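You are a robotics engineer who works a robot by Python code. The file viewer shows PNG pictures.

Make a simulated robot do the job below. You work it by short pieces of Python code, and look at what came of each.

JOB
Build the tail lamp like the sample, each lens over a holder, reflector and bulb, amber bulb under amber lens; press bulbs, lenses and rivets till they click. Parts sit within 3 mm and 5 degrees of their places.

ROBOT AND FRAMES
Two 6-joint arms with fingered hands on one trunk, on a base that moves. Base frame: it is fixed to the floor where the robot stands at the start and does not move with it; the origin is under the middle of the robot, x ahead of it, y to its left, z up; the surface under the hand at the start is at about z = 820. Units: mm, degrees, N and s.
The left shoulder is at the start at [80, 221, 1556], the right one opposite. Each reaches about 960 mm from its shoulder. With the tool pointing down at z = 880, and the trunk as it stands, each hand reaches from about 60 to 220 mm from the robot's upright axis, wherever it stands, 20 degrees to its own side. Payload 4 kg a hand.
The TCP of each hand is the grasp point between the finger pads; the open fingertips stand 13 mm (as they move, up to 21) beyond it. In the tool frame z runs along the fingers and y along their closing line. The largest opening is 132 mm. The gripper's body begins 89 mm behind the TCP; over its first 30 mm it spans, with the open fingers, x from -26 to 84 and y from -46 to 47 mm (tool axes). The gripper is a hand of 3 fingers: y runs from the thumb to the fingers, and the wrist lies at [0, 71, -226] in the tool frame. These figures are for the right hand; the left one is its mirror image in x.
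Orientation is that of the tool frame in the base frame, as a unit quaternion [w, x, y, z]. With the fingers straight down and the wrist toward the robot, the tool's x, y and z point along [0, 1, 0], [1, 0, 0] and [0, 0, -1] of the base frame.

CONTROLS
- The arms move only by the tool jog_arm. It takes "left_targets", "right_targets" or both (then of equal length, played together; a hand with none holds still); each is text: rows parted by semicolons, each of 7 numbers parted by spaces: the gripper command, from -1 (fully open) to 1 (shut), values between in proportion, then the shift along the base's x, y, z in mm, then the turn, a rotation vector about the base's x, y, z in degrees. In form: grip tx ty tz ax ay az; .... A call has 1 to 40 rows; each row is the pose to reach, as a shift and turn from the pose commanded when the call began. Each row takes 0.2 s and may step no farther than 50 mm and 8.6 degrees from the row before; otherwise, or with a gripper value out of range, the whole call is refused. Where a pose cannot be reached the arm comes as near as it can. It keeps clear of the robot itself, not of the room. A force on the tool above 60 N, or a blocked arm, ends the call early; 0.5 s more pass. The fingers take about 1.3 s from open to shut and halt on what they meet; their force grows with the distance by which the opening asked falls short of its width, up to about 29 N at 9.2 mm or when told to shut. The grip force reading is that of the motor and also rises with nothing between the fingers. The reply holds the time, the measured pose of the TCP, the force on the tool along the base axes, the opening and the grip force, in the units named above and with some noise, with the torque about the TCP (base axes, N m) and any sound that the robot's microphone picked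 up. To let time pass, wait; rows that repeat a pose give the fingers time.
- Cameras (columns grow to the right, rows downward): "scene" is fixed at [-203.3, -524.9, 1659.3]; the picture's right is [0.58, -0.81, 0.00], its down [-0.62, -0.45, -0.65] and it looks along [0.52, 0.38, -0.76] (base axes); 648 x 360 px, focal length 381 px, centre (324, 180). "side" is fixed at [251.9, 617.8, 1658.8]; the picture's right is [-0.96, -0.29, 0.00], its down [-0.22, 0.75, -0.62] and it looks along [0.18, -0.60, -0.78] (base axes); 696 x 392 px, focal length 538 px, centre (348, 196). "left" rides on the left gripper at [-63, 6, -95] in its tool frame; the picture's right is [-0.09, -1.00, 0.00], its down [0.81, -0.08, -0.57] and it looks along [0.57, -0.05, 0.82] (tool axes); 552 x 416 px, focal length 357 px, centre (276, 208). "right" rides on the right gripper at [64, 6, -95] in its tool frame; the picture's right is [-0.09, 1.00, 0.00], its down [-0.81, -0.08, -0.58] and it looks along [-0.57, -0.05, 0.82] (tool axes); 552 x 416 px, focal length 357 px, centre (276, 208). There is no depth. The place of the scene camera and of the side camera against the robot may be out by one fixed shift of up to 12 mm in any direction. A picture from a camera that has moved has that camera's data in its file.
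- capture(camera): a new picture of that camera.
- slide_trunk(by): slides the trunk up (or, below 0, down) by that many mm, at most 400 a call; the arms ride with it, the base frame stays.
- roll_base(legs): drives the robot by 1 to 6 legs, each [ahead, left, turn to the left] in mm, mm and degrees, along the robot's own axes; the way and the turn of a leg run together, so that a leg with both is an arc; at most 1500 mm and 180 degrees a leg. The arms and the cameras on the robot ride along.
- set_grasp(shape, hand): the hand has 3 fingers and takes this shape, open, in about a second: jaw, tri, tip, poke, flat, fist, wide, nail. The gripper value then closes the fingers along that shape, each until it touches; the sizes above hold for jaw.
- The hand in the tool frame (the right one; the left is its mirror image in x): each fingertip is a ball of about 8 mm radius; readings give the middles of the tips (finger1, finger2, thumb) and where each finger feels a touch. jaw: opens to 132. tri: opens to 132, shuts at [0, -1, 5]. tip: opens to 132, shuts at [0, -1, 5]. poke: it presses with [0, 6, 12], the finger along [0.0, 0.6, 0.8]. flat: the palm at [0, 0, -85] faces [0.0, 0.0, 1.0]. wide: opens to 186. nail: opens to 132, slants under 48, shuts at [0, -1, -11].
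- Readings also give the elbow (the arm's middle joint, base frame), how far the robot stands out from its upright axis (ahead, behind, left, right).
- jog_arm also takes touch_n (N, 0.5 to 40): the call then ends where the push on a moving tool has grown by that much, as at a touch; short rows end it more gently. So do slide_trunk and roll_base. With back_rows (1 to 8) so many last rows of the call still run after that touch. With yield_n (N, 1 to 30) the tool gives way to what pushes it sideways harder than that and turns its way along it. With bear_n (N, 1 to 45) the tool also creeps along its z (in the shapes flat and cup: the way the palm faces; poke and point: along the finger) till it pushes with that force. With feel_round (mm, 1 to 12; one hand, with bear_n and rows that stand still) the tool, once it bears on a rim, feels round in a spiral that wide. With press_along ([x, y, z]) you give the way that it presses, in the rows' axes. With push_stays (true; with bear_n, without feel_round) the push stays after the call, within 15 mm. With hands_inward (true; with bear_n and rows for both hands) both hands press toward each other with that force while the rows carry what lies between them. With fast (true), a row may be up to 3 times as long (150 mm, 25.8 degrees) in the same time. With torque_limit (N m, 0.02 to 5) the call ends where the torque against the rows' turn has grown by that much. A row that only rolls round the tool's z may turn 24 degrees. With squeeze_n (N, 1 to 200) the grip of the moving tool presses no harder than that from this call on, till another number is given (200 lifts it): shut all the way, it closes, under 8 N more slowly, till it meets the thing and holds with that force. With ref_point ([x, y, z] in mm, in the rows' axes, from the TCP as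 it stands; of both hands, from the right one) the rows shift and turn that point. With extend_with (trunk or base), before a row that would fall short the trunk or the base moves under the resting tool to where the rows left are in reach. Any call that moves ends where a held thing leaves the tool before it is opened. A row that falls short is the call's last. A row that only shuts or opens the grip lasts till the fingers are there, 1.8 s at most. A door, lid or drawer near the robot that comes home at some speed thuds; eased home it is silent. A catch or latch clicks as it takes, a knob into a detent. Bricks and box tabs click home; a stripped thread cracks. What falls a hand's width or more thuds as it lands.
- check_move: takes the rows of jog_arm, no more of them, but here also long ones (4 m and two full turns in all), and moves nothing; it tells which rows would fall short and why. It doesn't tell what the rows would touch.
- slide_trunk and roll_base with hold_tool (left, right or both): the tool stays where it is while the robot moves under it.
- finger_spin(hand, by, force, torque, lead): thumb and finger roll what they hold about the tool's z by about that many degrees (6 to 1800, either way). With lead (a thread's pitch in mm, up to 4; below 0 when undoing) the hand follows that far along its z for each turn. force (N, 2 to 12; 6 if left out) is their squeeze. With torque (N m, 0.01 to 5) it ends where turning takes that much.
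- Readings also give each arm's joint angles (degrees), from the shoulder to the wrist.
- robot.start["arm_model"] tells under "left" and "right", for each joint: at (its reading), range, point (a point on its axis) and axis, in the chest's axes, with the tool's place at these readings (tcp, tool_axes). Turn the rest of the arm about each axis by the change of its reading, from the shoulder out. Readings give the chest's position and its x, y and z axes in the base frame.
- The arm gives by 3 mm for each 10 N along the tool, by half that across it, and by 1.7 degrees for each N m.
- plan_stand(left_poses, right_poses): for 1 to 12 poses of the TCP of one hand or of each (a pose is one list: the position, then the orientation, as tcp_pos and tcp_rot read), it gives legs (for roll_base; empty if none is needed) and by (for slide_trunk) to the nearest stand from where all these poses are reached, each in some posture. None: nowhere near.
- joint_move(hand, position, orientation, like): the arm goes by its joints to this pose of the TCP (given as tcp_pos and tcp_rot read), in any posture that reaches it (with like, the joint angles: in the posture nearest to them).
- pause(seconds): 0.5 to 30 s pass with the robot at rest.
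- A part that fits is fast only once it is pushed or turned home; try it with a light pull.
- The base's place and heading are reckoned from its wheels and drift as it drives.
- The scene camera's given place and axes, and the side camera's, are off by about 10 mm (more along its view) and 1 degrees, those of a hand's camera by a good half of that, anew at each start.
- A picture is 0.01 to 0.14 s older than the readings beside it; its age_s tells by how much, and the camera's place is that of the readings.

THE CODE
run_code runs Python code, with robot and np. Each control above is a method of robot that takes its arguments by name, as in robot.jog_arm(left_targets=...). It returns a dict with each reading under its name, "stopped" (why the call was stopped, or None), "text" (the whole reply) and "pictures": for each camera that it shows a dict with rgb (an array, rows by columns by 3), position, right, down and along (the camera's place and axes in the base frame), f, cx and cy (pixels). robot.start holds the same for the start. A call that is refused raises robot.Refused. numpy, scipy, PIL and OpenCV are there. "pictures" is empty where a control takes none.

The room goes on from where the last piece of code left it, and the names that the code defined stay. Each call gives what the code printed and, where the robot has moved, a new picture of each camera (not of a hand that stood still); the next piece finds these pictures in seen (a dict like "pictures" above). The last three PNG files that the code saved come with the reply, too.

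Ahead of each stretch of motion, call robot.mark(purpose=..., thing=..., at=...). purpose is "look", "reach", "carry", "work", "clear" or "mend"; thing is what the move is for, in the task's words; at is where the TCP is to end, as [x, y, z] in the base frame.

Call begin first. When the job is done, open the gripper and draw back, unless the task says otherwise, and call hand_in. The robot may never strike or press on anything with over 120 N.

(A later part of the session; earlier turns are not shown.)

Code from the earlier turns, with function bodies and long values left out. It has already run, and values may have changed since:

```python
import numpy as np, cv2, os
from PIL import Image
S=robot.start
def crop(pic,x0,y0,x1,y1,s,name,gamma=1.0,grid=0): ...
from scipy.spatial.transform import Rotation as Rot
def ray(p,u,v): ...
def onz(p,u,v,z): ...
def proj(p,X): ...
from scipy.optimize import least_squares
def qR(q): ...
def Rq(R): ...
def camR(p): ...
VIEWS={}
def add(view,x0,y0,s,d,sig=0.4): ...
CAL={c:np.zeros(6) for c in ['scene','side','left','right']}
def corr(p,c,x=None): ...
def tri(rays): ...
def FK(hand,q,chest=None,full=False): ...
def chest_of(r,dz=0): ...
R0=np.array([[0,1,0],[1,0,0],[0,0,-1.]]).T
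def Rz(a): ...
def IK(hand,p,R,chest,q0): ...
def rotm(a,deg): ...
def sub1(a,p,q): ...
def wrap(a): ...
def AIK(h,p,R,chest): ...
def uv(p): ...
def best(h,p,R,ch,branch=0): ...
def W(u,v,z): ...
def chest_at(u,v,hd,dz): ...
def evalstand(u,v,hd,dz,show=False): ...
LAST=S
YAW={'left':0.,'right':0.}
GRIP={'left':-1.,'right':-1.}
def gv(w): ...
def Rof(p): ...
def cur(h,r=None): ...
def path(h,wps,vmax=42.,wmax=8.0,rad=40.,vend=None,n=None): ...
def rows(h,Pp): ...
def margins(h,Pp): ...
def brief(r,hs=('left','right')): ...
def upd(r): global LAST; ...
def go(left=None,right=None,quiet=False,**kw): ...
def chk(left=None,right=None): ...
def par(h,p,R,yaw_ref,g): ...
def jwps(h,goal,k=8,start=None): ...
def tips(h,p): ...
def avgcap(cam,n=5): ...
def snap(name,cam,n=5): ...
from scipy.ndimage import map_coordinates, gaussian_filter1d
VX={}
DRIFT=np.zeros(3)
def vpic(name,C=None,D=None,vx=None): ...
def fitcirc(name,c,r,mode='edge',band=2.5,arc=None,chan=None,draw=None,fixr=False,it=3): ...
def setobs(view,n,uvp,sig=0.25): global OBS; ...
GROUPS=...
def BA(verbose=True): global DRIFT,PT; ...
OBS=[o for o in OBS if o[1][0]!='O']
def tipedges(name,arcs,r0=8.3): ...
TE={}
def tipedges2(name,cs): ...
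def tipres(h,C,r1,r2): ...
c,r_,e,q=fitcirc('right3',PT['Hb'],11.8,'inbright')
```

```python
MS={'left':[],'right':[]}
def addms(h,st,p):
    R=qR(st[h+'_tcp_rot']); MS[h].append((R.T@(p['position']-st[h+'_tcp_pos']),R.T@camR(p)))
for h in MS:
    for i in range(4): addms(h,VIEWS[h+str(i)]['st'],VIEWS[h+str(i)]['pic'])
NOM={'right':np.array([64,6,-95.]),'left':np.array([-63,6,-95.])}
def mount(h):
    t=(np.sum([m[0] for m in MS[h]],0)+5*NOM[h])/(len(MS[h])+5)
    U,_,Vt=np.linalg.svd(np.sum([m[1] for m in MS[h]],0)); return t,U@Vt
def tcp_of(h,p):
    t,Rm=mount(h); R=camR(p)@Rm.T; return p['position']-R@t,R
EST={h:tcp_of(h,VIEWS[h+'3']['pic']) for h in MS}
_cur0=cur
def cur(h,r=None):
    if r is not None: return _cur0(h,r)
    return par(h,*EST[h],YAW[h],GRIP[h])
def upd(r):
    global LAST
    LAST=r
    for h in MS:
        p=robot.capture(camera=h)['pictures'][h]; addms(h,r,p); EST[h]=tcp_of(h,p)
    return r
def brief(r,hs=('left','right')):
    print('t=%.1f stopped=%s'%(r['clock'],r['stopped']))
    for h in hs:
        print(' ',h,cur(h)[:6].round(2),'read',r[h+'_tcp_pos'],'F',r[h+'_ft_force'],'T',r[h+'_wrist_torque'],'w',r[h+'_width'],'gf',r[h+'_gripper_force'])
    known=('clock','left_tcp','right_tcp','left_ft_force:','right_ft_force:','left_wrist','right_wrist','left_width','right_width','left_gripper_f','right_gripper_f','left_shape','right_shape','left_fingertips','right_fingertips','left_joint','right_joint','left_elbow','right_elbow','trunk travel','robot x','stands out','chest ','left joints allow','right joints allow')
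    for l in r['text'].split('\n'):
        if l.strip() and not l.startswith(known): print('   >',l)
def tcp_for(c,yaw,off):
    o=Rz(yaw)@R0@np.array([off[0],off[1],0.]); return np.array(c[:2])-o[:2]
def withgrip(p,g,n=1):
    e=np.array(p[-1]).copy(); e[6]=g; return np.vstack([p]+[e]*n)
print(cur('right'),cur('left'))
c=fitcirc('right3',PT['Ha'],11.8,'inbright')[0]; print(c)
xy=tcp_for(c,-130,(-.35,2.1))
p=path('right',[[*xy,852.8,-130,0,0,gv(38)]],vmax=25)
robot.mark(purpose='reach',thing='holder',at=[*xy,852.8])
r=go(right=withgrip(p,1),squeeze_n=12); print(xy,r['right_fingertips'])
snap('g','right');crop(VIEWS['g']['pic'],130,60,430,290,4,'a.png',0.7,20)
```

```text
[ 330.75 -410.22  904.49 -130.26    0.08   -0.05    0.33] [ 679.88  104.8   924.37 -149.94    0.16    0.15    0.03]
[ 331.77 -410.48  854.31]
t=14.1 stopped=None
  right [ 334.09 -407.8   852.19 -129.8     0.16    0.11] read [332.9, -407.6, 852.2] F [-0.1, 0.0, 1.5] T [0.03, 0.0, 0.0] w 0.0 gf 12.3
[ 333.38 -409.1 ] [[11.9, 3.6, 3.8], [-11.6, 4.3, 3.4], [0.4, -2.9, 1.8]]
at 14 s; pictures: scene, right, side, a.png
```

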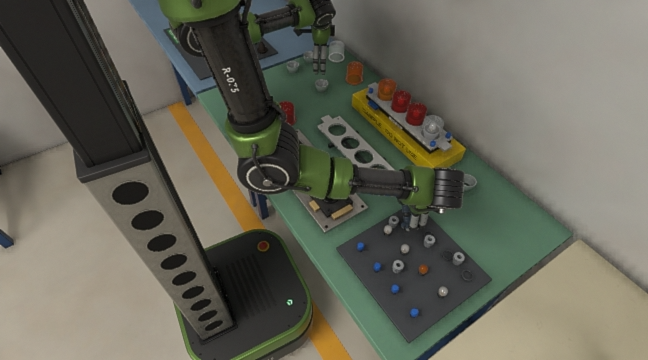

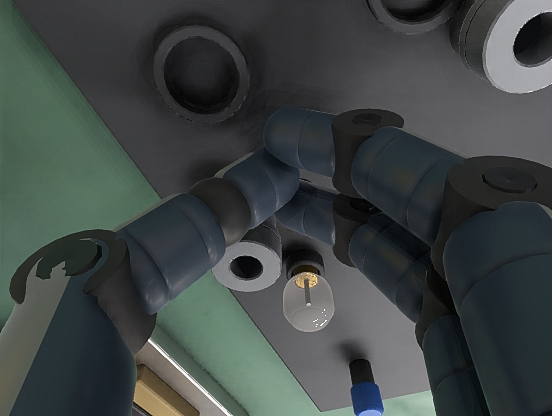

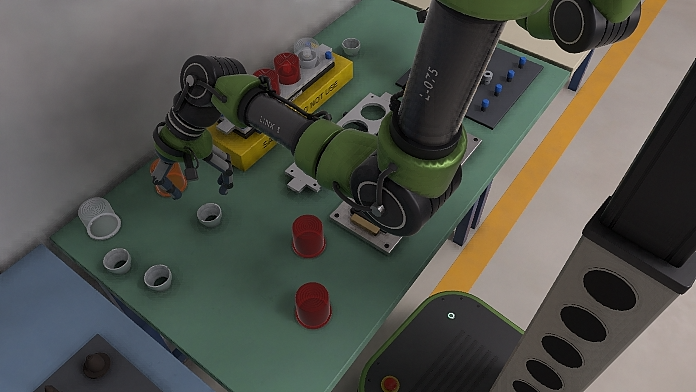

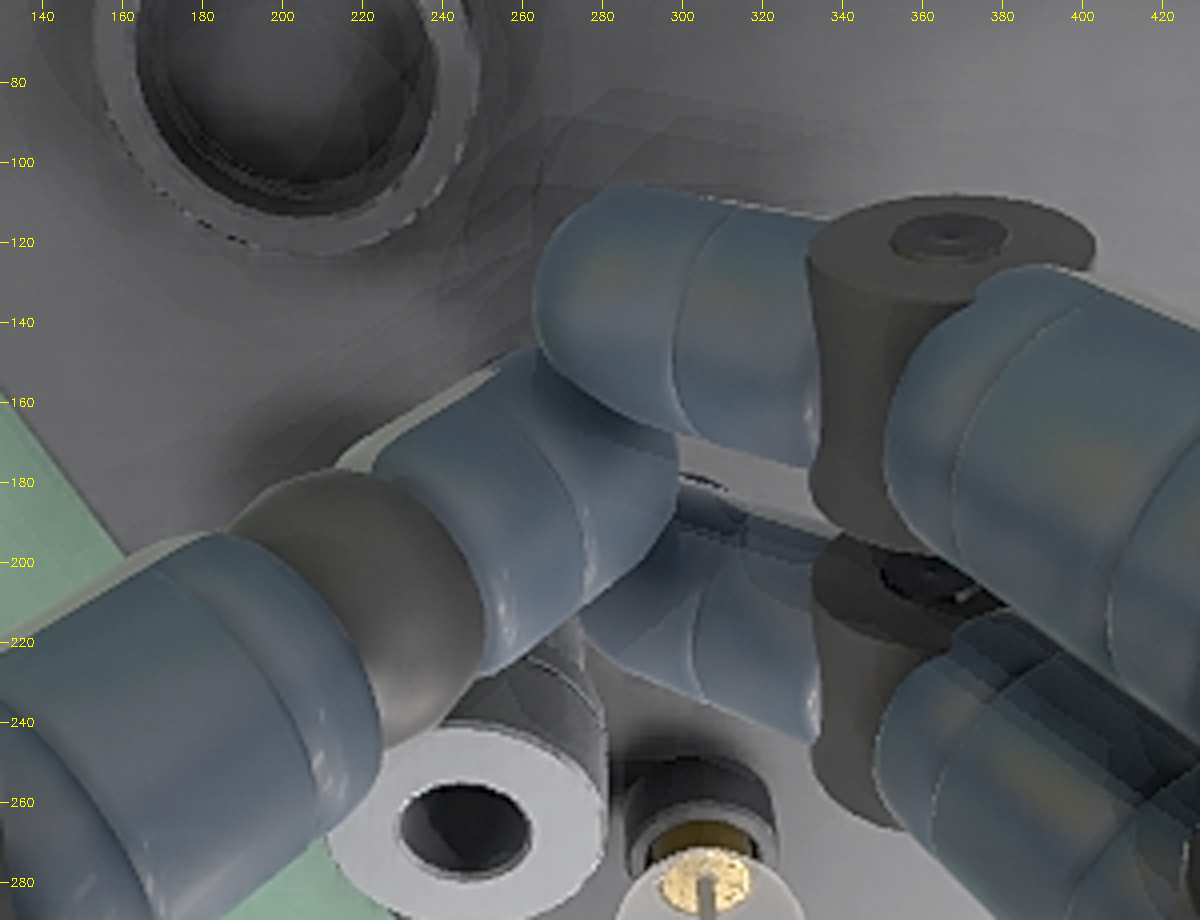

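```python
VIEWS['right4']=VIEWS.pop('g')
p4=vpic('right4')
c0=onz(p4,246,268,854.3)
c1=fitcirc('right4',c0,5.5,'indark',1.5);print(c1)
print(fitcirc('right4',c0,11.8,'inbright',1.5))
Pt,Rt=EST['right'];print('tool frame',Rt.T@(c1[0]-Pt))
print('Hb',fitcirc('right4',PT['Hb'],11.8,'inbright',1.5),PT['Hb'])
print(proj(p4,PT['b1']),proj(p4,PT['r1t']))
print(r['text'])
im=cv2.resize((255*(p4['rgb']/255.)**.7).astype(np.uint8),None,fx=2.5,fy=2.5,interpolation=cv2.INTER_CUBIC)
def drawc(im,p,c,r,col=(255,255,0),s=2.5,o=(0,0),n=40):
    th=np.linspace(0,2*np.pi,n,endpoint=False);q=(proj(p,np.array(c)+r*np.stack([np.cos(th),np.sin(th),0*th],1))-o)*s
    for a in q: cv2.circle(im,(int(a[0]),int(a[1])),1,col,-1)
for z in (854.3,840.3,826.5): drawc(im,p4,[*c1[0][:2],z],11.8 if z>830 else 9.5); drawc(im,p4,[*PT['Hb'][:2],z],11.8 if z>830 else 9.5)
drawc(im,p4,[331.8,-410.5,854.3],11.8,(255,0,0))
Image.fromarray(im).save('a.png')
snap('sc','scene');crop(VIEWS['sc']['pic'],365,190,455,260,12,'b.png',0.7,10)
```

```text
(array([ 319.59, -376.16,  854.3 ]), np.float64(5.646290085737013), 0.10182189409318543, array([246.55, 268.43]))
(array([ 319.6 , -376.08,  854.3 ]), np.float64(11.50495849198743), 0.10302239062429308, array([246.36, 268.54]))
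tool frame [-31.4  -15.03  -2.  ]
Hb (array([ 320.53, -473.15,  854.34]), np.float64(11.280457330388275), 0.09938253064435898, array([537.63,  42.58])) [ 319.48 -474.12  854.34]
[310.49 302.75] [372.06 415.14]
clock: 14.1
left_tcp_pos: [679.4, 104.1, 923.5]
left_tcp_rot: [0.0, 0.866, -0.5, -0.002]
left_ft_force: [0.0, 0.7, -0.6]
left_wrist_torque: [-0.01, 0.01, 0.01]
left_width: 63.1
left_gripper_force: 0.0
left_shape: jaw
left_fingertips: [[-12.1, 39.7, 5.2], [11.8, 40.4, 4.8], [0.2, -40.8, 3.7]]
left_joint angles: [3.4, 0.8, 0.0, 90.4, -34.1, -69.0, -119.6]
left_elbow: [302.1, 211.0, 1180.4]
right_tcp_pos: [332.9, -407.6, 852.2]
right_tcp_rot: [0.0, 0.94, -0.34, -0.001]
right_ft_force: [-0.1, 0.0, 1.5]
right_wrist_torque: [0.03, 0.0, 0.0]
right_width: 0.0
right_gripper_force: 12.3
right_shape: jaw
right_fingertips: [[11.9, 3.6, 3.8], [-11.6, 4.3, 3.4], [0.4, -2.9, 1.8]]
right_joint angles: [25.0, 1.3, 0.0, 77.7, 38.8, -89.7, 73.2]
right_elbow: [85.2, -199.6, 1181.5]
right joints allow a turn about the tool's z of: [80.0, -70.0]
trunk travel left (down, up): [-808.0, 32.0]
robot x, y, heading: [94.5, 68.3, -27.4]
stands out: [554.0, 290.0, 372.0, 446.0]
chest position: [94.1, 69.4, 1554.8]
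chest axes: [[0.8854, -0.4648, -0.0018], [0.4648, 0.8854, 0.0002], [0.0015, -0.001, 1.0]]
at 14 s; pictures: a.png, b.png
```

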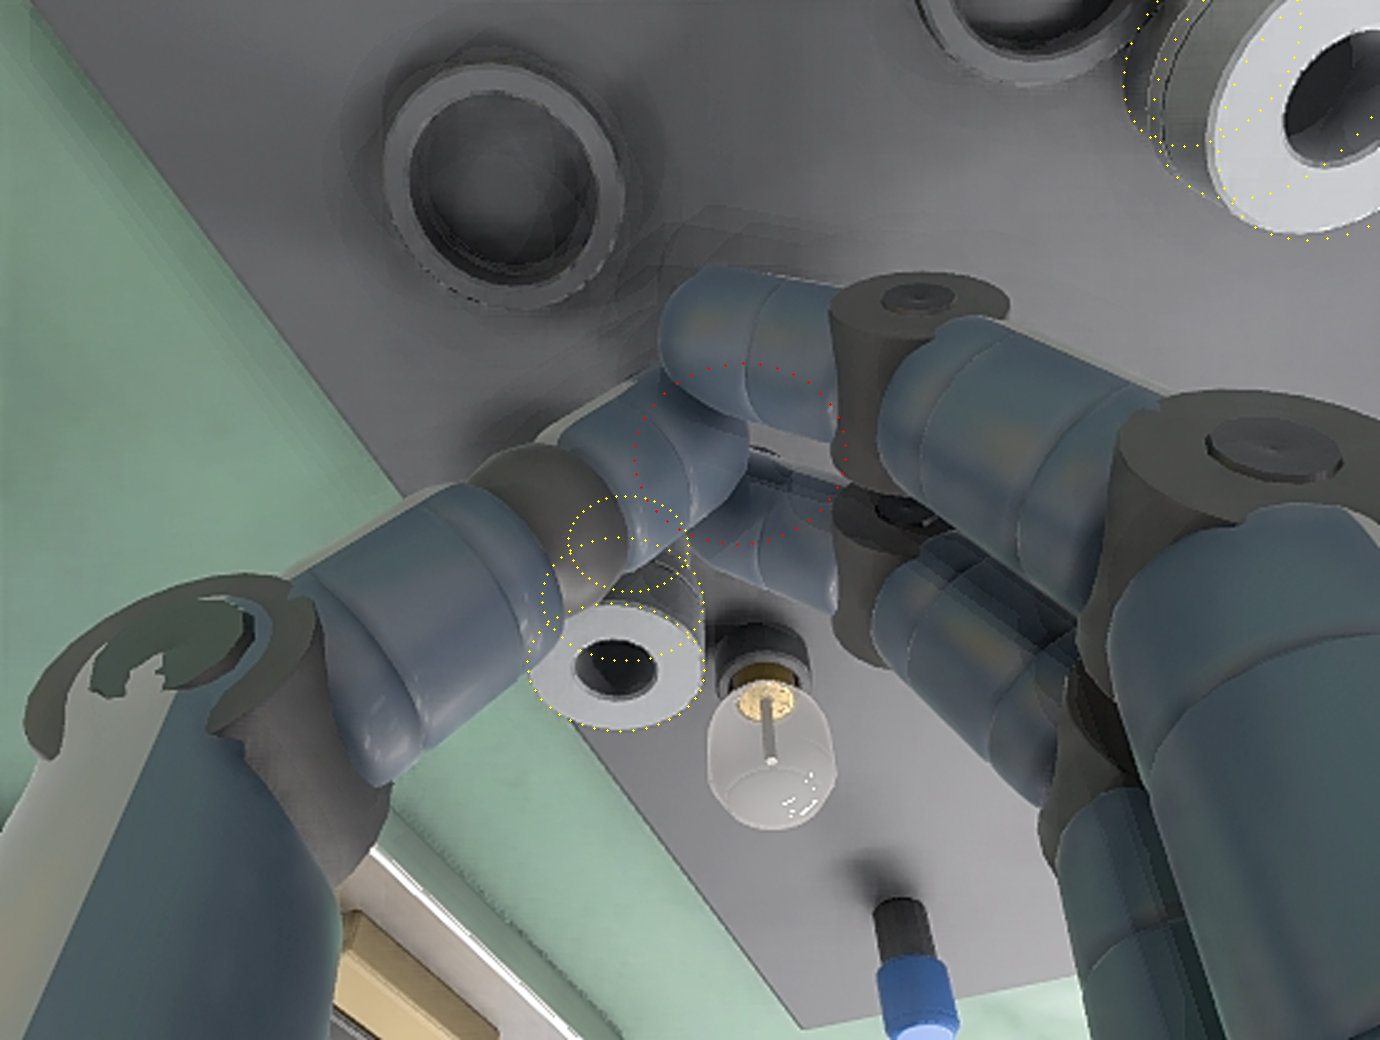

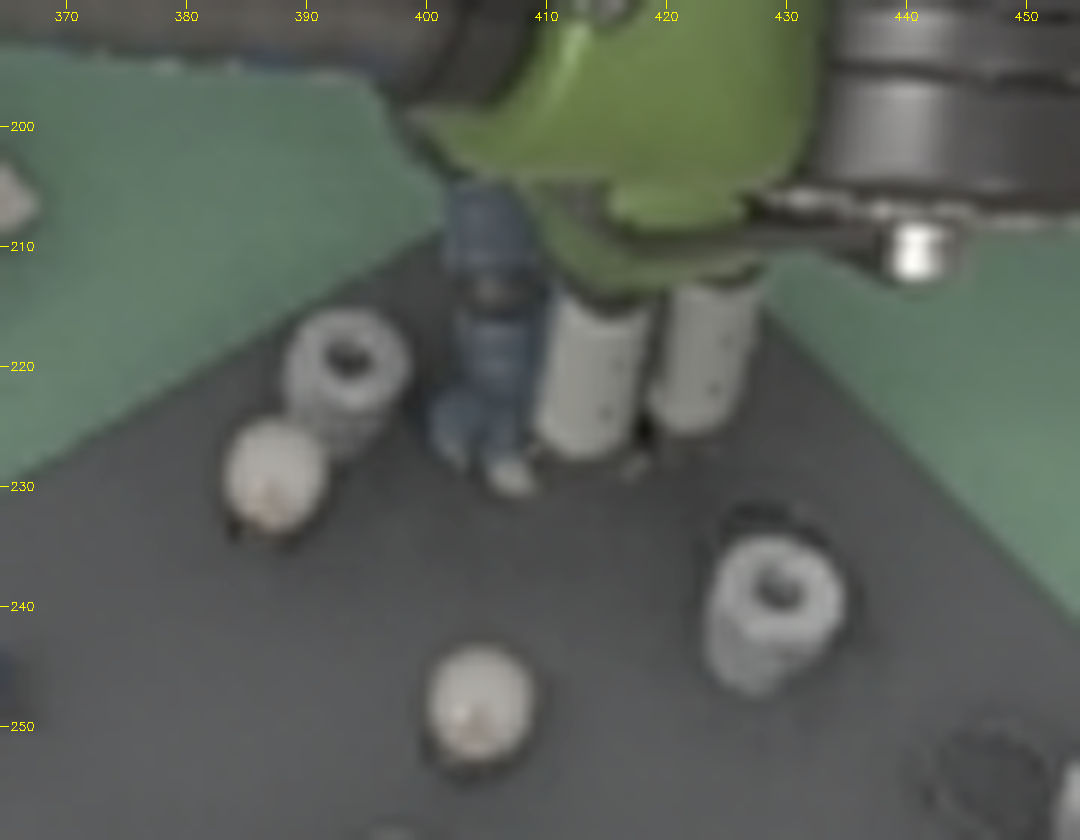

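```python
for v,g in (('right2',(594,120)),('right3',(537,102)),('right4',(504,187))):
    c=onz(vpic(v),g[0]/2.5,g[1]/2.5,830)
    a=fitcirc(v,c,13.5,'inbright',1.5); b=fitcirc(v,a[0],10.7,'indark',1.2); print(v,a[:3],b[:3])
    setobs(v,'N1',b[3],.4)
for v in ('right3','right4'):
    a=fitcirc(v,PT['Hb'],5.6,'indark',1.5);b=fitcirc(v,PT['Hb'],11.7,'inbright',1.5);print(v,a[:3],b[:3])
    setobs(v,'Hb',a[3],.5)
add('right4',0,0,2.5,dict(M2=(803,1028)),0.6)
add('right4',0,0,2.5,dict(b1f=(770,761)),0.4);add('right3',0,0,2.5,dict(b1f=(738,551)),0.4)
setobs('right4','Ha2',(246.55,268.43));add('sc',365,190,12,dict(Ha2=(348,358),Hb=(779,587)),.4)
GROUPS[9].append('Ha2')
BA(2)
for v,n in (('right2','Ha'),('right3','Ha'),('right4','Ha2')):
    print(v,fitcirc(v,PT[n],5.6,'indark',1.5)[:3],fitcirc(v,PT[n],11.7,'inbright',1.5)[:3])
```

```text
right2 (array([ 366.97, -407.17,  830.  ]), np.float64(13.91915316594028), 0.1290013087800892) (array([ 366.97, -407.24,  830.  ]), np.float64(11.322079869539651), 0.10020266699281954)
right3 (array([ 366.68, -407.22,  830.  ]), np.float64(14.020507661793598), 0.09516284778560102) (array([ 366.76, -407.24,  830.  ]), np.float64(11.262373045314623), 0.10490532823905863)
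right4 (array([ 367.31, -406.7 ,  830.  ]), np.float64(14.221980835700586), 0.10625732445867708) (array([ 367.33, -406.63,  830.  ]), np.float64(11.245129924882844), 0.054235636289105216)
right3 (array([ 319.55, -474.4 ,  854.34]), np.float64(5.691915390052295), 0.055012609706623916) (array([ 319.48, -474.11,  854.34]), np.float64(11.56016898653249), 0.0980459637965474)
right4 (array([ 320.46, -473.84,  854.34]), np.float64(5.677127936474731), 0.051301973342492424) (array([ 320.53, -473.16,  854.34]), np.float64(11.289173685296232), 0.10051029269259004)
scene [ -6.25  13.   -11.67  -0.85   0.89   0.47] sd [3.57 3.41 2.27 0.17 0.18 0.13]
side [-13.01  -3.83  -4.87   0.04   0.85   1.29] sd [2.99 3.22 2.21 0.16 0.15 0.11]
left [ 4.36 -3.2  14.27 -0.67  0.6   0.02] sd [0.74 1.02 0.9  0.21 0.15 0.12]
right [-1.49  6.01 13.08 -0.02 -0.24  0.01] sd [0.54 0.66 0.63 0.1  0.1  0.09]
drift [-0.98  1.08 -0.93] {'left1': [-0.02, 0.37, -0.22, -0.21, 0.01, 0.02], 'left2': [-0.04, -0.03, -0.02, 0.01, -0.03, 0.01], 'left3': [0.0, -0.22, 0.17, 0.08, -0.01, -0.01], 'right0': [0.02, -0.09, 0.02, 0.03, 0.01, -0.0], 'right1': [0.03, 0.11, 0.01, -0.03, 0.02, 0.02], 'right2': [-0.13, 0.06, -0.07, -0.07, -0.03, -0.0], 'right3': [-0.25, -0.12, 0.02, 0.02, -0.03, -0.04], 'right4': [0.34, 0.05, 0.03, 0.04, 0.03, 0.02]}
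B1 564.9 -44.8 842.5; B2 509.0 -22.7 842.5; B3 460.8 -307.0 842.4; B4 405.0 -284.9 842.4; C1 579.1 -40.7 842.4; C2 501.4 -9.6 842.3; F1 322.8 -283.4 833.5; F2 215.0 -240.6 833.6; F3 448.3 32.9 833.6; F4 340.5 75.8 833.6; H1 411.3 15.7 848.4; H2 355.5 37.7 848.3; H3 307.2 -246.0 848.5; H4 251.5 -223.9 848.4; Ha 331.8 -410.3 854.0; Ha2 318.9 -376.2 854.0; Hb 319.6 -474.2 854.0; Hc 315.6 -550.9 854.0; Hd 214.5 -443.3 854.0; L1 482.5 100.5 879.6; L2 432.9 230.8 879.7; La 796.0 38.7 879.7; Lc 873.6 166.2 879.7; M1 422.4 -388.2 826.6; M2 181.7 -292.7 826.7; M3 82.1 -543.2 826.6; M4 321.7 -637.8 826.6; N1 366.9 -407.2 831.1; R1 679.8 100.1 849.1; R2 708.9 249.8 849.1; R3 795.1 237.9 849.1; R4 555.8 -481.3 849.2; S1 368.6 -9.1 856.4; S2 343.7 -72.4 856.3; S3 318.3 -135.8 856.4; S4 293.1 -199.1 856.3; T1 562.5 -8.7 842.6; T2 535.4 2.5 842.3; b1 287.8 -376.2 850.1; b1f 287.1 -375.4 850.1; b2 264.0 -436.1 850.1; b3 240.5 -495.6 850.1; b4 216.8 -554.7 850.1; r1 208.6 -344.9 848.5; r1t 208.8 -345.1 855.0; r2 184.8 -404.7 848.5; r3 161.2 -464.1 848.4; r4 137.8 -523.2 848.4
sd S4 [0.51 0.69 0.5 ]
rms 0.42 []
right2 (array([ 331.7 , -410.22,  854.04]), np.float64(5.531265071472959), 0.09813577258553652) (array([ 331.76, -410.27,  854.04]), np.float64(11.879832701021666), 0.09924440536501322)
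right3 (array([ 331.72, -410.38,  854.04]), np.float64(5.56322264732221), 0.1025289465004251) (array([ 331.78, -410.15,  854.04]), np.float64(11.727048559589951), 0.10142807147050892)
right4 (array([ 318.94, -376.2 ,  854.02]), np.float64(5.654271033898157), 0.09396652928653593) (array([ 318.96, -376.12,  854.02]), np.float64(11.521688489195647), 0.10268403426087325)
at 14 s; pictures: none, as the robot has not moved
```

```python
c=PT['Ha2'];yaw=-105
xy=tcp_for(c,yaw,(-.35,2.1)); c0=cur('right')
p=path('right',[[c0[0],c0[1],880,-128,0,0,gv(14)],[*xy,880,yaw,0,0,gv(36)],[*xy,850.5,yaw,0,0,gv(33)]],vmax=22,rad=10)
chk(right=p); print(p.round(1))
```

```text
right 8 24/5 22/5 17/5 14/5 10/5 11/5 13/5 13/5
every row is in reach
right fingertips at the last pose, as now bent (base frame): [[330.0, -383.0, 847.0], [307.0, -377.0, 847.0], [320.0, -373.0, 849.0]]
[[ 334.1 -407.8  858.1 -129.4    0.1    0.1    1. ]
 [ 334.  -407.6  872.6 -128.3    0.     0.     0.8]
 [ 330.3 -398.9  880.  -121.9    0.     0.     0.7]
 [ 326.1 -389.   880.  -115.1    0.     0.     0.6]
 [ 321.9 -379.1  879.2 -108.3    0.     0.     0.5]
 [ 319.8 -374.3  864.9 -105.     0.     0.     0.5]
 [ 319.8 -374.3  854.1 -105.     0.     0.     0.5]
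 [ 319.8 -374.3  850.5 -105.     0.     0.     0.5]]
at 14 s; pictures: scene, side
```

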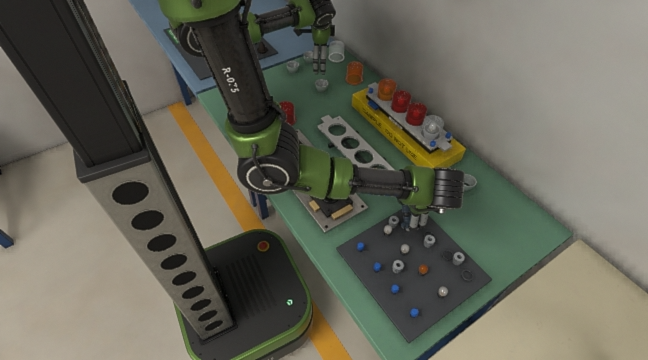

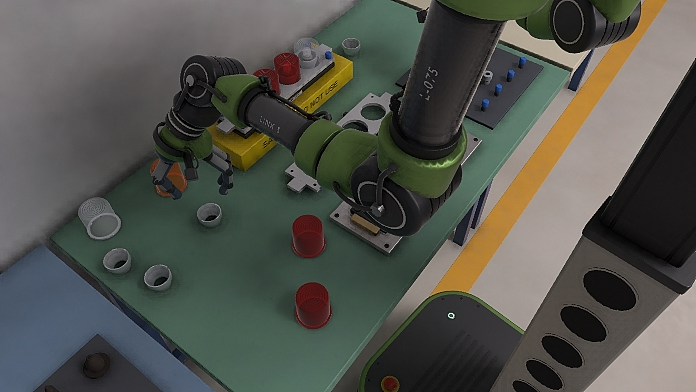

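```python
p=path('right',[[c0[0],c0[1],882,-128,0,0,gv(20)],[*xy,882,yaw,0,0,gv(33)],[*xy,850.5,yaw,0,0,gv(33)]],vmax=16,rad=10)
robot.mark(purpose='mend',thing='holder',at=[*xy,850.5])
r=go(right=p); print(xy,r['right_fingertips'])
def intool(h,X): 
    Pt,Rt=EST[h]; return Rt.T@(np.array(X)-Pt)
snap('g','right');crop(VIEWS['g']['pic'],130,60,430,290,4,'a.png',0.7,20)
a=fitcirc('g',PT['Ha2'],5.6,'indark',1.5);print(a,intool('right',a[0]))
```

```text
t=16.5 stopped=None
  right [ 318.87 -375.66  851.79 -105.01   -0.32   -0.34] read [319.8, -375.1, 851.9] F [-0.9, -0.6, 0.3] T [-0.03, -0.02, -0.01] w 33.2 gf 0.1
[ 319.82 -374.26] [[12.5, 24.4, 4.5], [-12.1, 25.2, 5.3], [-0.7, -25.1, 3.9]]
(array([ 317.38, -375.6 ,  854.02]), np.float64(5.708628173103392), 0.07548226812177905, array([284.27, 188.54])) [-1.44  0.33 -2.24]
at 16 s; pictures: scene, right, side, a.png
```

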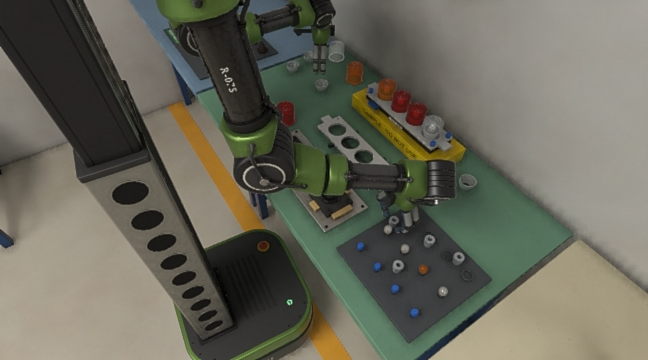

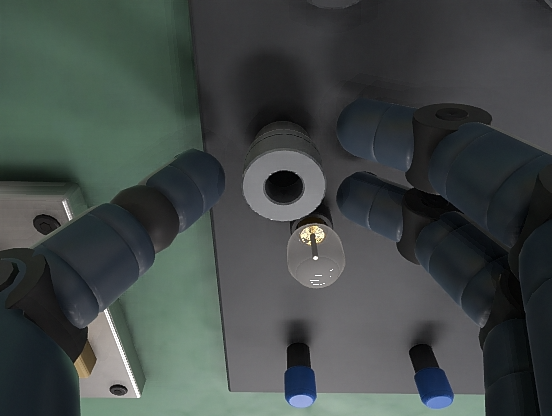

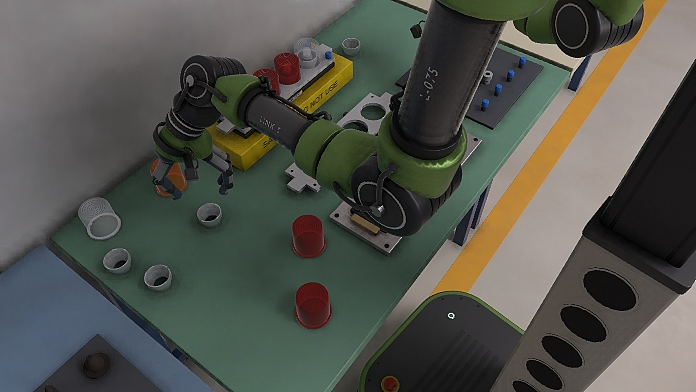

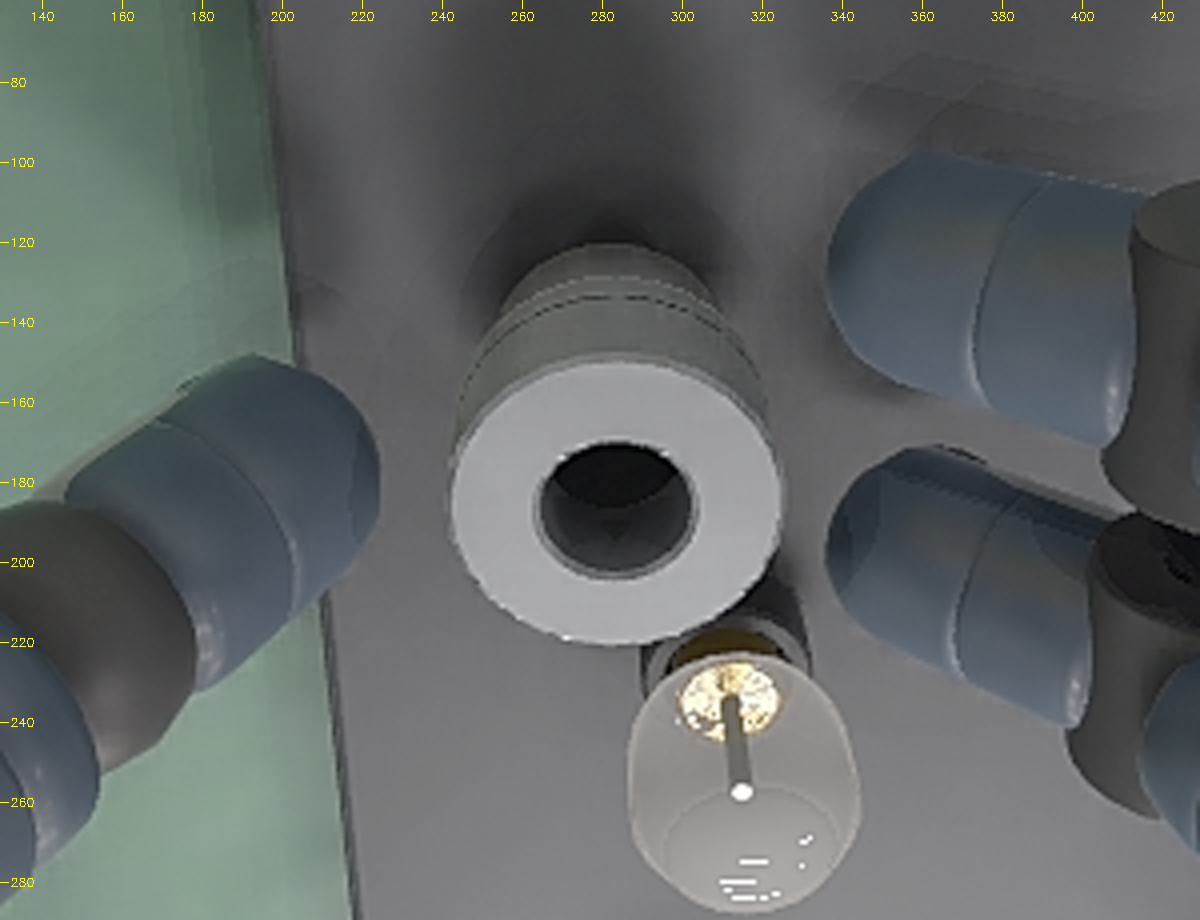

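```python
VIEWS['right5']=VIEWS.pop('g')
crop(VIEWS['right5']['pic'],0,200,460,416,3,'a.png',0.7,20)
for n in ('F1','F2','M2','r1t','b1f','Ha2'): print(n,proj(vpic('right5'),PT[n]))
for h in MS: print(h,np.array([m[0] for m in MS[h]]).round(2).tolist(),np.array([np.degrees(Rot.from_matrix(m[1]@mount(h)[1].T).as_rotvec()) for m in MS[h]]).round(2).tolist())
```

```text
F1 [ 45.66 222.22]
F2 [118.15 388.5 ]
M2 [229.51 388.56]
r1t [301.97 398.35]
b1f [314.04 254.34]
Ha2 [284.41 183.43]
left [[-63.27, 6.67, -94.6], [-62.68, 4.91, -93.19], [-63.71, 4.54, -93.82], [-63.22, 5.11, -95.67], [-63.27, 5.2, -95.67], [-63.27, 5.2, -95.67]] [[-0.13, -0.02, 0.11], [-0.03, -0.0, -0.03], [0.01, 0.04, 0.04], [0.04, -0.01, -0.04], [0.06, -0.01, -0.05], [0.05, 0.0, -0.04]]
right [[65.47, 5.83, -95.63], [63.66, 5.25, -95.56], [63.69, 6.82, -94.5], [64.24, 6.45, -94.66], [65.42, 5.57, -94.92], [63.34, 6.73, -94.97]] [[-0.05, -0.12, -0.11], [0.07, 0.08, 0.06], [-0.05, 0.05, 0.05], [-0.03, 0.03, 0.02], [0.1, -0.09, 0.04], [-0.04, 0.04, -0.05]]
at 16 s; pictures: a.png
```

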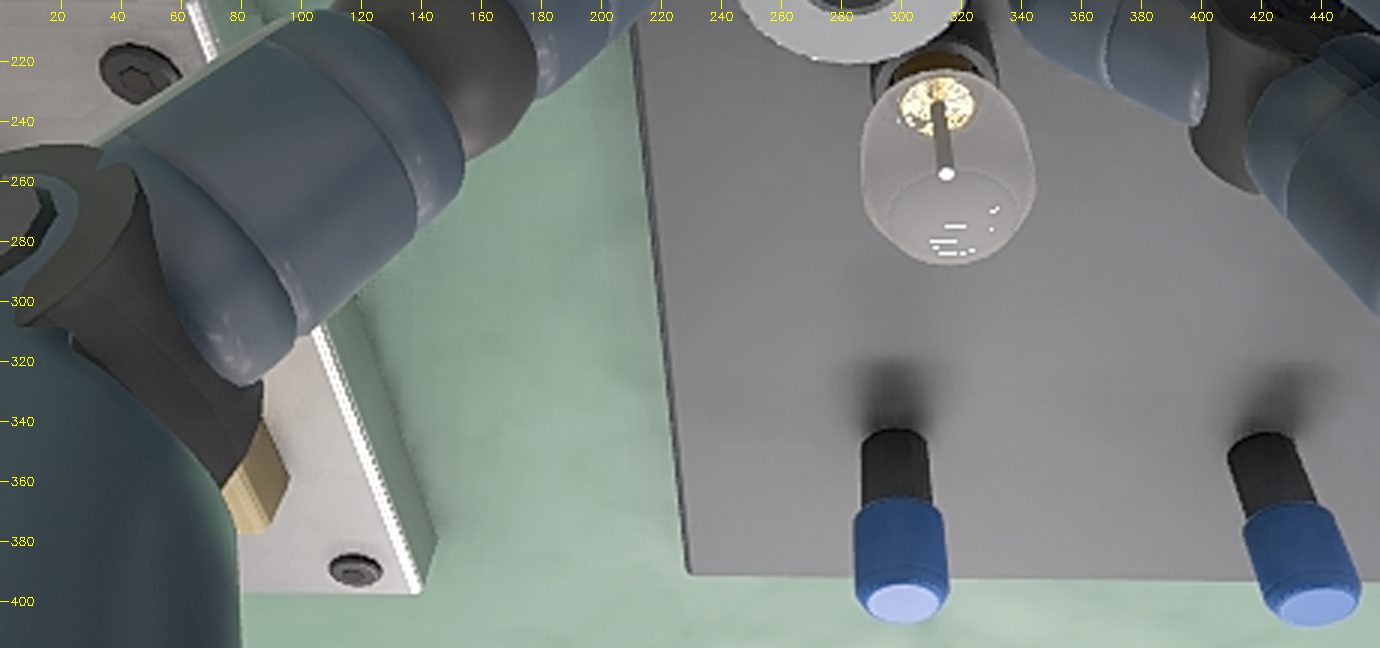

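```python
add('right5',0,200,3,dict(F1=(135,76),F2=(356,571),M2=(690,574),r1t=(905,603)),0.5)
add('right5',130,60,4,dict(b1f=(742,792)),0.4); setobs('right5','Ha2',(284.27,188.54))
TIPC={'right':np.array([-1.73,6.24,12.62]),'left':np.array([3.8,-2.57,13.77])}
def BA(verbose=True):
    global PT,DRIFT
    from collections import Counter
    from scipy.sparse import lil_matrix
    cnt=Counter(o[1] for o in OBS); ing={n:g for g in GROUPS for n in g}
    names=sorted(n for n in cnt if cnt[n]>=2 or (n in ing and any(cnt[m]>=2 for m in ing[n])))
    cams=['scene','side','left','right']; X0=[]
    for n in names:
        oo=[o for o in OBS if o[1]==n]
        if n in PT: X0.append(PT[n])
        elif len(oo)>1: X0.append(tri([ray(vpic(o[0]),o[2],o[3]) for o in oo]))
        else: X0.append(onz(vpic(oo[0][0]),oo[0][2],oo[0][3],855))
    idx={n:i for i,n in enumerate(names)}
    vs=sorted({o[0] for o in OBS}); hv=[v for v in vs if VIEWS[v]['cam'] in('left','right')]
    ob={v:[o for o in OBS if o[0]==v and o[1] in idx] for v in vs}
    oi={v:np.array([idx[o[1]] for o in ob[v]],int) for v in vs}; ou={v:np.array([o[2:5] for o in ob[v]]).reshape(-1,3) for v in vs}
    n0=27+6*len(hv)
    gi=[[idx[n] for n in g if n in idx] for g in GROUPS]; gi=[g for g in gi if len(g)>1]
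    cache={}
    def res(x):
        C={c:x[6*i:6*i+6] for i,c in enumerate(cams)}; D=x[24:27]; X=x[n0:].reshape(-1,3); r=[]
        for v in vs:
            vx=x[27+6*hv.index(v):33+6*hv.index(v)] if v in hv else None
            key=(v,C[VIEWS[v]['cam']].tobytes(),D.tobytes(),None if vx is None else vx.tobytes())
            if key not in cache: cache[key]=vpic(v,C[VIEWS[v]['cam']],D,vx)
            r.append(((proj(cache[key],X[oi[v]])-ou[v][:,:2])/ou[v][:,2:3]).ravel())
        for c in cams: r.append(C[c]/([10,10,14,.7,.7,.7] if c in('scene','side') else [6,6,7,.5,.5,.5]))
        for c in TIPC:
            ref={'right':[-.06,-.09],'left':[-.02,.54]}[c]
            d=C[c][:3]-TIPC[c]+np.array([np.radians(C[c][4]-ref[1])*112,-np.radians(C[c][3]-ref[0])*112,0])
            r.append(d/[.6,.6,.9])
        r.append(D/[5,5,1]); r.append((x[27:n0].reshape(-1,6)/[.7,.7,.7,.12,.12,.12]).ravel())
        for g in gi: r.append((X[g,2]-X[g,2].mean())/0.2)
        return np.concatenate(r)
    x0=np.concatenate([CAL[c] for c in cams]+[DRIFT]+[VX.get(v,np.zeros(6)) for v in hv]+[np.ravel(X0)])
    s=least_squares(res,x0,loss='soft_l1',f_scale=2,max_nfev=25)
    for i,c in enumerate(cams): CAL[c]=s.x[6*i:6*i+6]
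    DRIFT=s.x[24:27]
    for i,v in enumerate(hv): VX[v]=s.x[27+6*i:33+6*i]
    PT={n:s.x[n0+3*i:n0+3+3*i] for n,i in idx.items()}
    if verbose:
        for i,c in enumerate(cams[2:]): print(c,CAL[c].round(2))
        print('drift',DRIFT.round(2))
        if verbose==2:
            for v in hv: print(v,'world shift',(camR(VIEWS[v]['pic'])@VX[v][:3]).round(2),VX[v][3:].round(2))
        print('; '.join('%s %.1f %.1f %.1f'%(n,*PT[n]) for n in names))
        oo=[o for v in vs for o in ob[v]]; r=s.fun[:2*len(oo)].reshape(-1,2)
        print('rms',np.sqrt((r**2).mean()).round(2),[(o[0],o[1],q.round(1).tolist()) for o,q in zip(oo,r) if np.abs(q).max()>2.2])
BA(2)
def truetcp(v):
    h=VIEWS[v]['cam']; return tcp_of(h,corr(VIEWS[v]['pic'],None,VX.get(v,np.zeros(6))))
cm={2:(340.6,-402.9,992.3),3:(331.15,-410.9,905),4:(333.8,-409.8,853.3),5:(319.5,-376.2,851.6)}
for i in cm:
    v='right%d'%i; print(v,'true-cmd',truetcp(v)[0]-cm[i],'pic-cmd',tcp_of('right',VIEWS[v]['pic'])[0]-cm[i],'read-cmd',np.array(VIEWS[v]['st']['right_tcp_pos'])-cm[i])
Pt,Rt=truetcp('right5');print(Rt.T@(PT['Ha2']-Pt))
Pt,Rt=truetcp('right4');print('first try',Rt.T@(PT['Ha']-Pt))
```

```text
left [ 3.86 -3.37 13.7  -0.62  0.63 -0.08]
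right [-1.43  6.17 12.69  0.   -0.22 -0.08]
drift [-1.7   0.9  -0.87]
left0 world shift [-0.57  0.09  0.01] [-0.01  0.06 -0.  ]
left1 world shift [ 0.74 -0.38  1.08] [-0.17  0.02  0.  ]
left2 world shift [-0.11  0.02 -0.02] [ 0.01 -0.02  0.01]
left3 world shift [-0.23  0.16 -0.7 ] [ 0.08 -0.02 -0.02]
right0 world shift [ 0.    0.06 -0.25] [ 0.03  0.01 -0.02]
right1 world shift [0.   0.12 0.17] [-0.01  0.02  0.05]
right2 world shift [0.25 0.1  0.23] [-0.07 -0.   -0.01]
right3 world shift [ 0.18  0.2  -0.15] [-0.02 -0.01 -0.03]
right4 world shift [-0.55 -0.1   0.32] [ 0.04  0.   -0.02]
right5 world shift [ 0.57 -0.4  -0.61] [ 0.03 -0.03  0.02]
B1 564.2 -44.7 843.1; B2 508.2 -22.8 843.2; B3 460.6 -306.9 843.1; B4 404.8 -284.9 843.0; C1 578.3 -40.6 843.1; C2 500.5 -9.7 843.0; F1 322.7 -283.5 834.2; F2 214.8 -241.2 834.1; F3 447.4 32.6 834.2; F4 339.6 75.2 834.1; H1 410.4 15.4 849.0; H2 354.7 37.2 848.9; H3 307.0 -246.3 849.0; H4 251.2 -224.4 849.0; Ha 331.8 -410.4 854.8; Ha2 318.7 -376.3 854.8; Hb 319.7 -474.1 854.9; Hc 315.9 -550.8 854.8; Hd 214.8 -443.6 854.8; L1 481.4 100.2 880.2; L2 431.5 230.4 880.2; La 794.5 39.6 880.2; Lc 872.0 166.9 880.2; M1 422.3 -388.2 827.4; M2 181.7 -293.4 827.5; M3 82.7 -543.6 827.5; M4 322.3 -637.5 827.5; N1 366.8 -407.6 833.0; R1 678.7 100.6 849.6; R2 707.3 250.1 849.6; R3 793.5 238.5 849.6; R4 555.7 -480.6 849.6; S1 367.8 -9.5 856.9; S2 343.1 -72.8 856.9; S3 317.8 -136.2 857.0; S4 292.8 -199.5 856.9; T1 561.6 -8.7 843.2; T2 534.4 2.4 843.0; b1 287.8 -376.5 850.9; b1f 287.7 -376.2 851.7; b2 264.2 -436.3 850.9; b3 240.8 -495.8 850.9; b4 217.3 -554.8 850.8; r1 208.6 -345.3 849.3; r1t 208.6 -345.3 855.3; r2 185.0 -405.2 849.3; r3 161.5 -464.5 849.3; r4 138.3 -523.5 849.2
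rms 0.4 []
right2 true-cmd [-0.54  0.56 -0.27] pic-cmd [-0.81  0.35 -0.58] read-cmd [0. 0. 0.]
right3 true-cmd [-0.26  0.93 -0.64] pic-cmd [-0.42  0.7  -0.51] read-cmd [-0.25  1.1  -0.1 ]
right4 true-cmd [-0.1   1.87 -0.83] pic-cmd [ 0.4   2.02 -1.1 ] read-cmd [-0.9  2.2 -1.1]
right5 true-cmd [-0.    0.18 -0.44] pic-cmd [-0.63  0.54  0.19] read-cmd [0.3 1.1 0.3]
[-0.68  0.47 -3.65]
first try [ 0.1   3.11 -2.38]
at 16 s; pictures: none, as the robot has not moved
```

```python
CMD={'right':par('right',truetcp('right5')[0]+[-.2,.6,-.1],Rof([0,0,0,-105,0,0]),-105,GRIP['right']),'left':par('left',np.array([679.3,103.8,924.2]),Rof([0,0,0,-150,0,0]),-150,GRIP['left'])}
def cur(h,r=None):
    if r is not None: return _cur0(h,r)
    c=CMD[h].copy(); c[6]=GRIP[h]; return c
def est(h): 
    e=par(h,*EST[h],YAW[h],GRIP[h]); e[:3]=.6*e[:3]+.4*np.array(LAST[h+'_tcp_pos']); return e
def go(left=None,right=None,quiet=False,free=True,**kw):
    D={h:np.array(p,float) for h,p in (('left',left),('right',right)) if p is not None}
    N=max(len(p) for p in D.values())
    a={h+'_targets':rows(h,list(p)+[p[-1]]*(N-len(p))) for h,p in D.items()}
    r=robot.jog_arm(**a,**kw)
    for h,p in D.items(): YAW[h]=p[-1][3]; GRIP[h]=p[-1][6]
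    upd(r)
    for h,p in D.items():
        moved=np.linalg.norm(p[-1][:3]-CMD[h][:3])
        if r['stopped'] or 'bear_n' in kw or 'yield_n' in kw: CMD[h]=est(h)
        else:
            CMD[h]=p[-1].copy()
            if free and moved>20: CMD[h][:6]+=0.25*(est(h)-CMD[h])[:6]
    if not quiet: brief(r,list(D))
    return r
def brief(r,hs=('left','right')):
    print('t=%.1f stopped=%s'%(r['clock'],r['stopped']))
    for h in hs:
        print(' ',h,'est',est(h)[:6].round(1),'cmd',CMD[h][:3].round(1),'F',r[h+'_ft_force'],'T',r[h+'_wrist_torque'],'w',r[h+'_width'],'gf',r[h+'_gripper_force'])
    known=('clock','left_tcp','right_tcp','left_ft_force:','right_ft_force:','left_wrist','right_wrist','left_width','right_width','left_gripper_f','right_gripper_f','left_shape','right_shape','left_fingertips','right_fingertips','left_joint','right_joint','left_elbow','right_elbow','trunk travel','robot x','stands out','chest ','left joints allow','right joints allow')
    for l in r['text'].split('\n'):
        if l.strip() and not l.startswith(known): print('   >',l)
def grip(h,w,n=1,**kw):
    c=cur(h); c[6]=gv(w); return go(**{h:[c]*n},**kw)
robot.mark(purpose='reach',thing='holder',at=cur('right')[:3].tolist())
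r=grip('right',15.5,squeeze_n=7); print(r['right_fingertips'])
snap('g','right');crop(VIEWS['g']['pic'],130,60,430,290,4,'a.png',0.7,20)
```

```text
t=17.7 stopped=None
  right est [ 319.2 -375.5  851.8 -105.    -0.3   -0.3] cmd [ 319.3 -375.4  851.1] F [-0.3, -1.0, -0.3] T [0.01, 0.03, 0.0] w 18.9 gf 7.1
   > left_mean force: [0.06, 0.14, 0.16]
   > right_mean force: [-0.03, -0.04, 0.05]
   > right_touch: [[7.6, 10.4, 4.3], [-8.4, 11.9, 5.0], [-2.1, -8.4, 4.2]]
[[12.1, 14.7, 4.6], [-12.1, 17.7, 4.6], [0.2, -15.4, 3.7]]
at 18 s; pictures: scene, right, side, a.png
```

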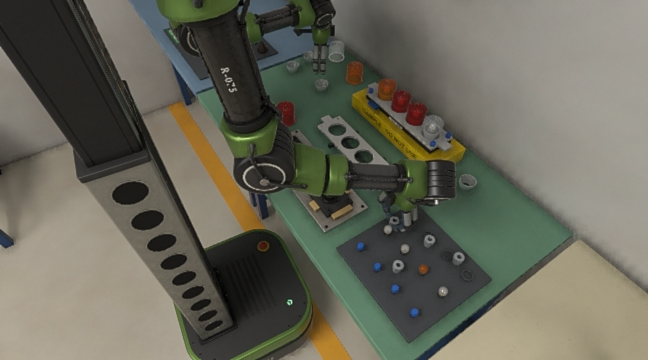

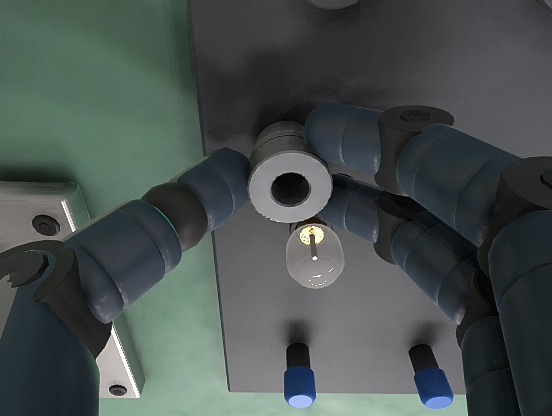

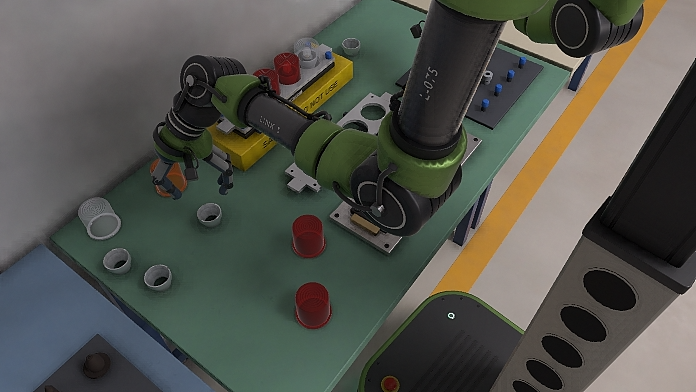

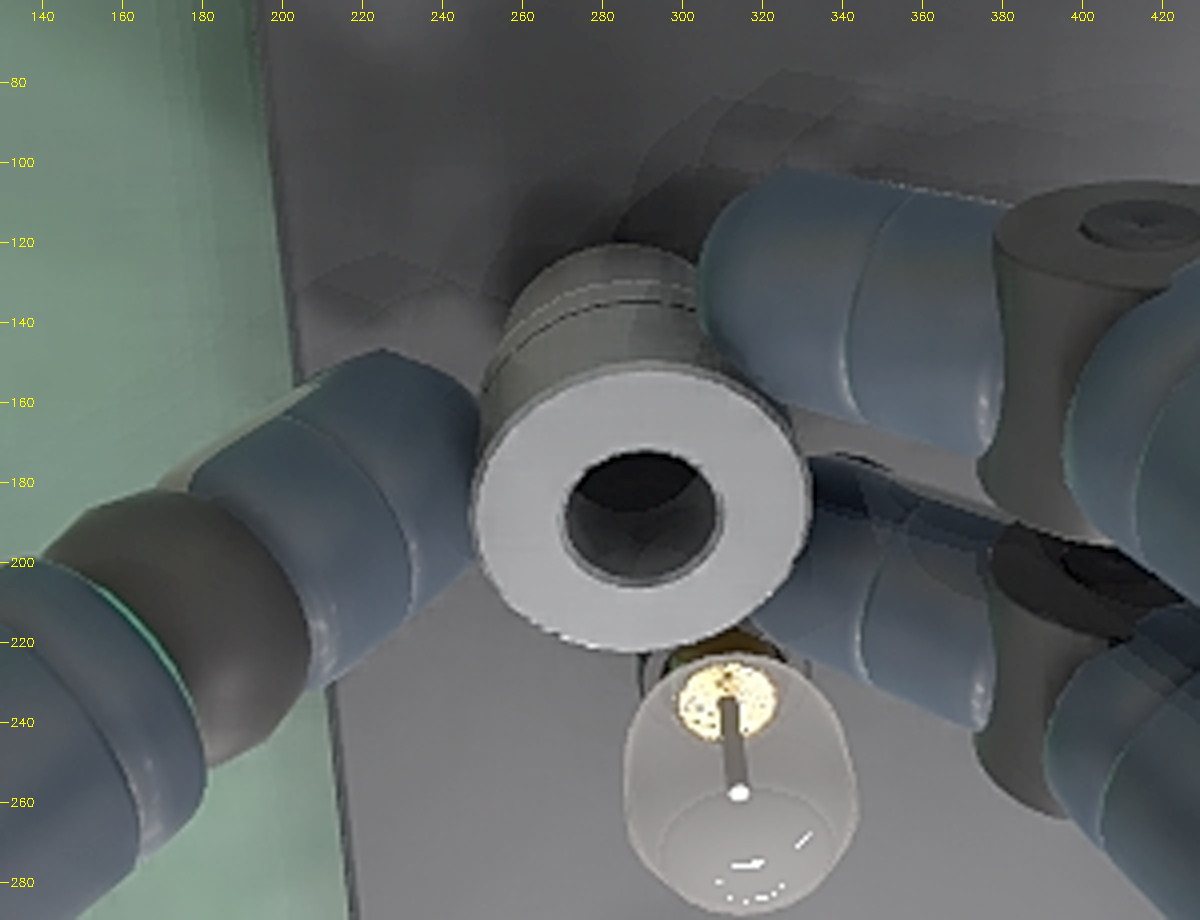

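```python
def heldtop(view,h,g,ztool,r,mode,band=1.5,**kw):
    """circle on a held part: pixel guess g, height in the tool frame; gives the centre in the tool frame"""
    Pt,Rt=tcp_of(h,corr(VIEWS[view]['pic'],None,VX.get(view,np.zeros(6))))
    c=onz(vpic(view),g[0],g[1],Pt[2]-ztool); a=fitcirc(view,c,r,mode,band,**kw)
    return Rt.T@(a[0]-Pt),a[1],a[2],a[0]
print(heldtop('g','right',(290,190),-3.65,5.65,'indark'))
c0=cur('right');yaw=-105;g=GRIP['right']
xy=tcp_for(PT['S1'],yaw,(-1.2,2.0))
p=path('right',[[c0[0],c0[1],915,yaw,0,0,g],[*xy,915,yaw,0,0,g],[*xy,900,yaw,0,0,g]],rad=[28,30])
print(margins('right',p))
robot.mark(purpose='carry',thing='holder',at=[*xy,866])
r=go(right=p);print(r['right_fingertips'])
snap('right6','right');crop(VIEWS['right6']['pic'],130,20,430,260,4,'a.png',0.6,20)
print(heldtop('right6','right',(290,190),-3.65,5.65,'indark'))
```

```text
(array([-1.52,  2.26, -3.65]), np.float64(5.629992262212915), 0.09942925616389298, array([ 316.76, -377.43,  855.37]))
11/5 7/5 6/5 9/5 13/5 18/5 23/5 28/5 33/5 38/5 43/5 46/5 47/5
t=21.7 stopped=None
  right est [ 369.5   -8.8  899.7 -105.    -0.1   -0.1] cmd [369.5  -8.1 899.9] F [0.4, 0.3, 0.7] T [0.03, 0.03, 0.03] w 15.7 gf 5.1
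   > right_touch: [[7.4, 9.2, 5.1], [-7.6, 10.9, 4.4], [-1.4, -10.0, 3.5]]
[[12.2, 15.0, 4.1], [-12.1, 15.9, 4.3], [0.2, -17.1, 3.8]]
(array([-0.69,  1.45, -3.65]), np.float64(5.6918396332939025), 0.10178742415128594, array([368.16, -10.34, 903.8 ]))
at 22 s; pictures: scene, right, side, a.png
```

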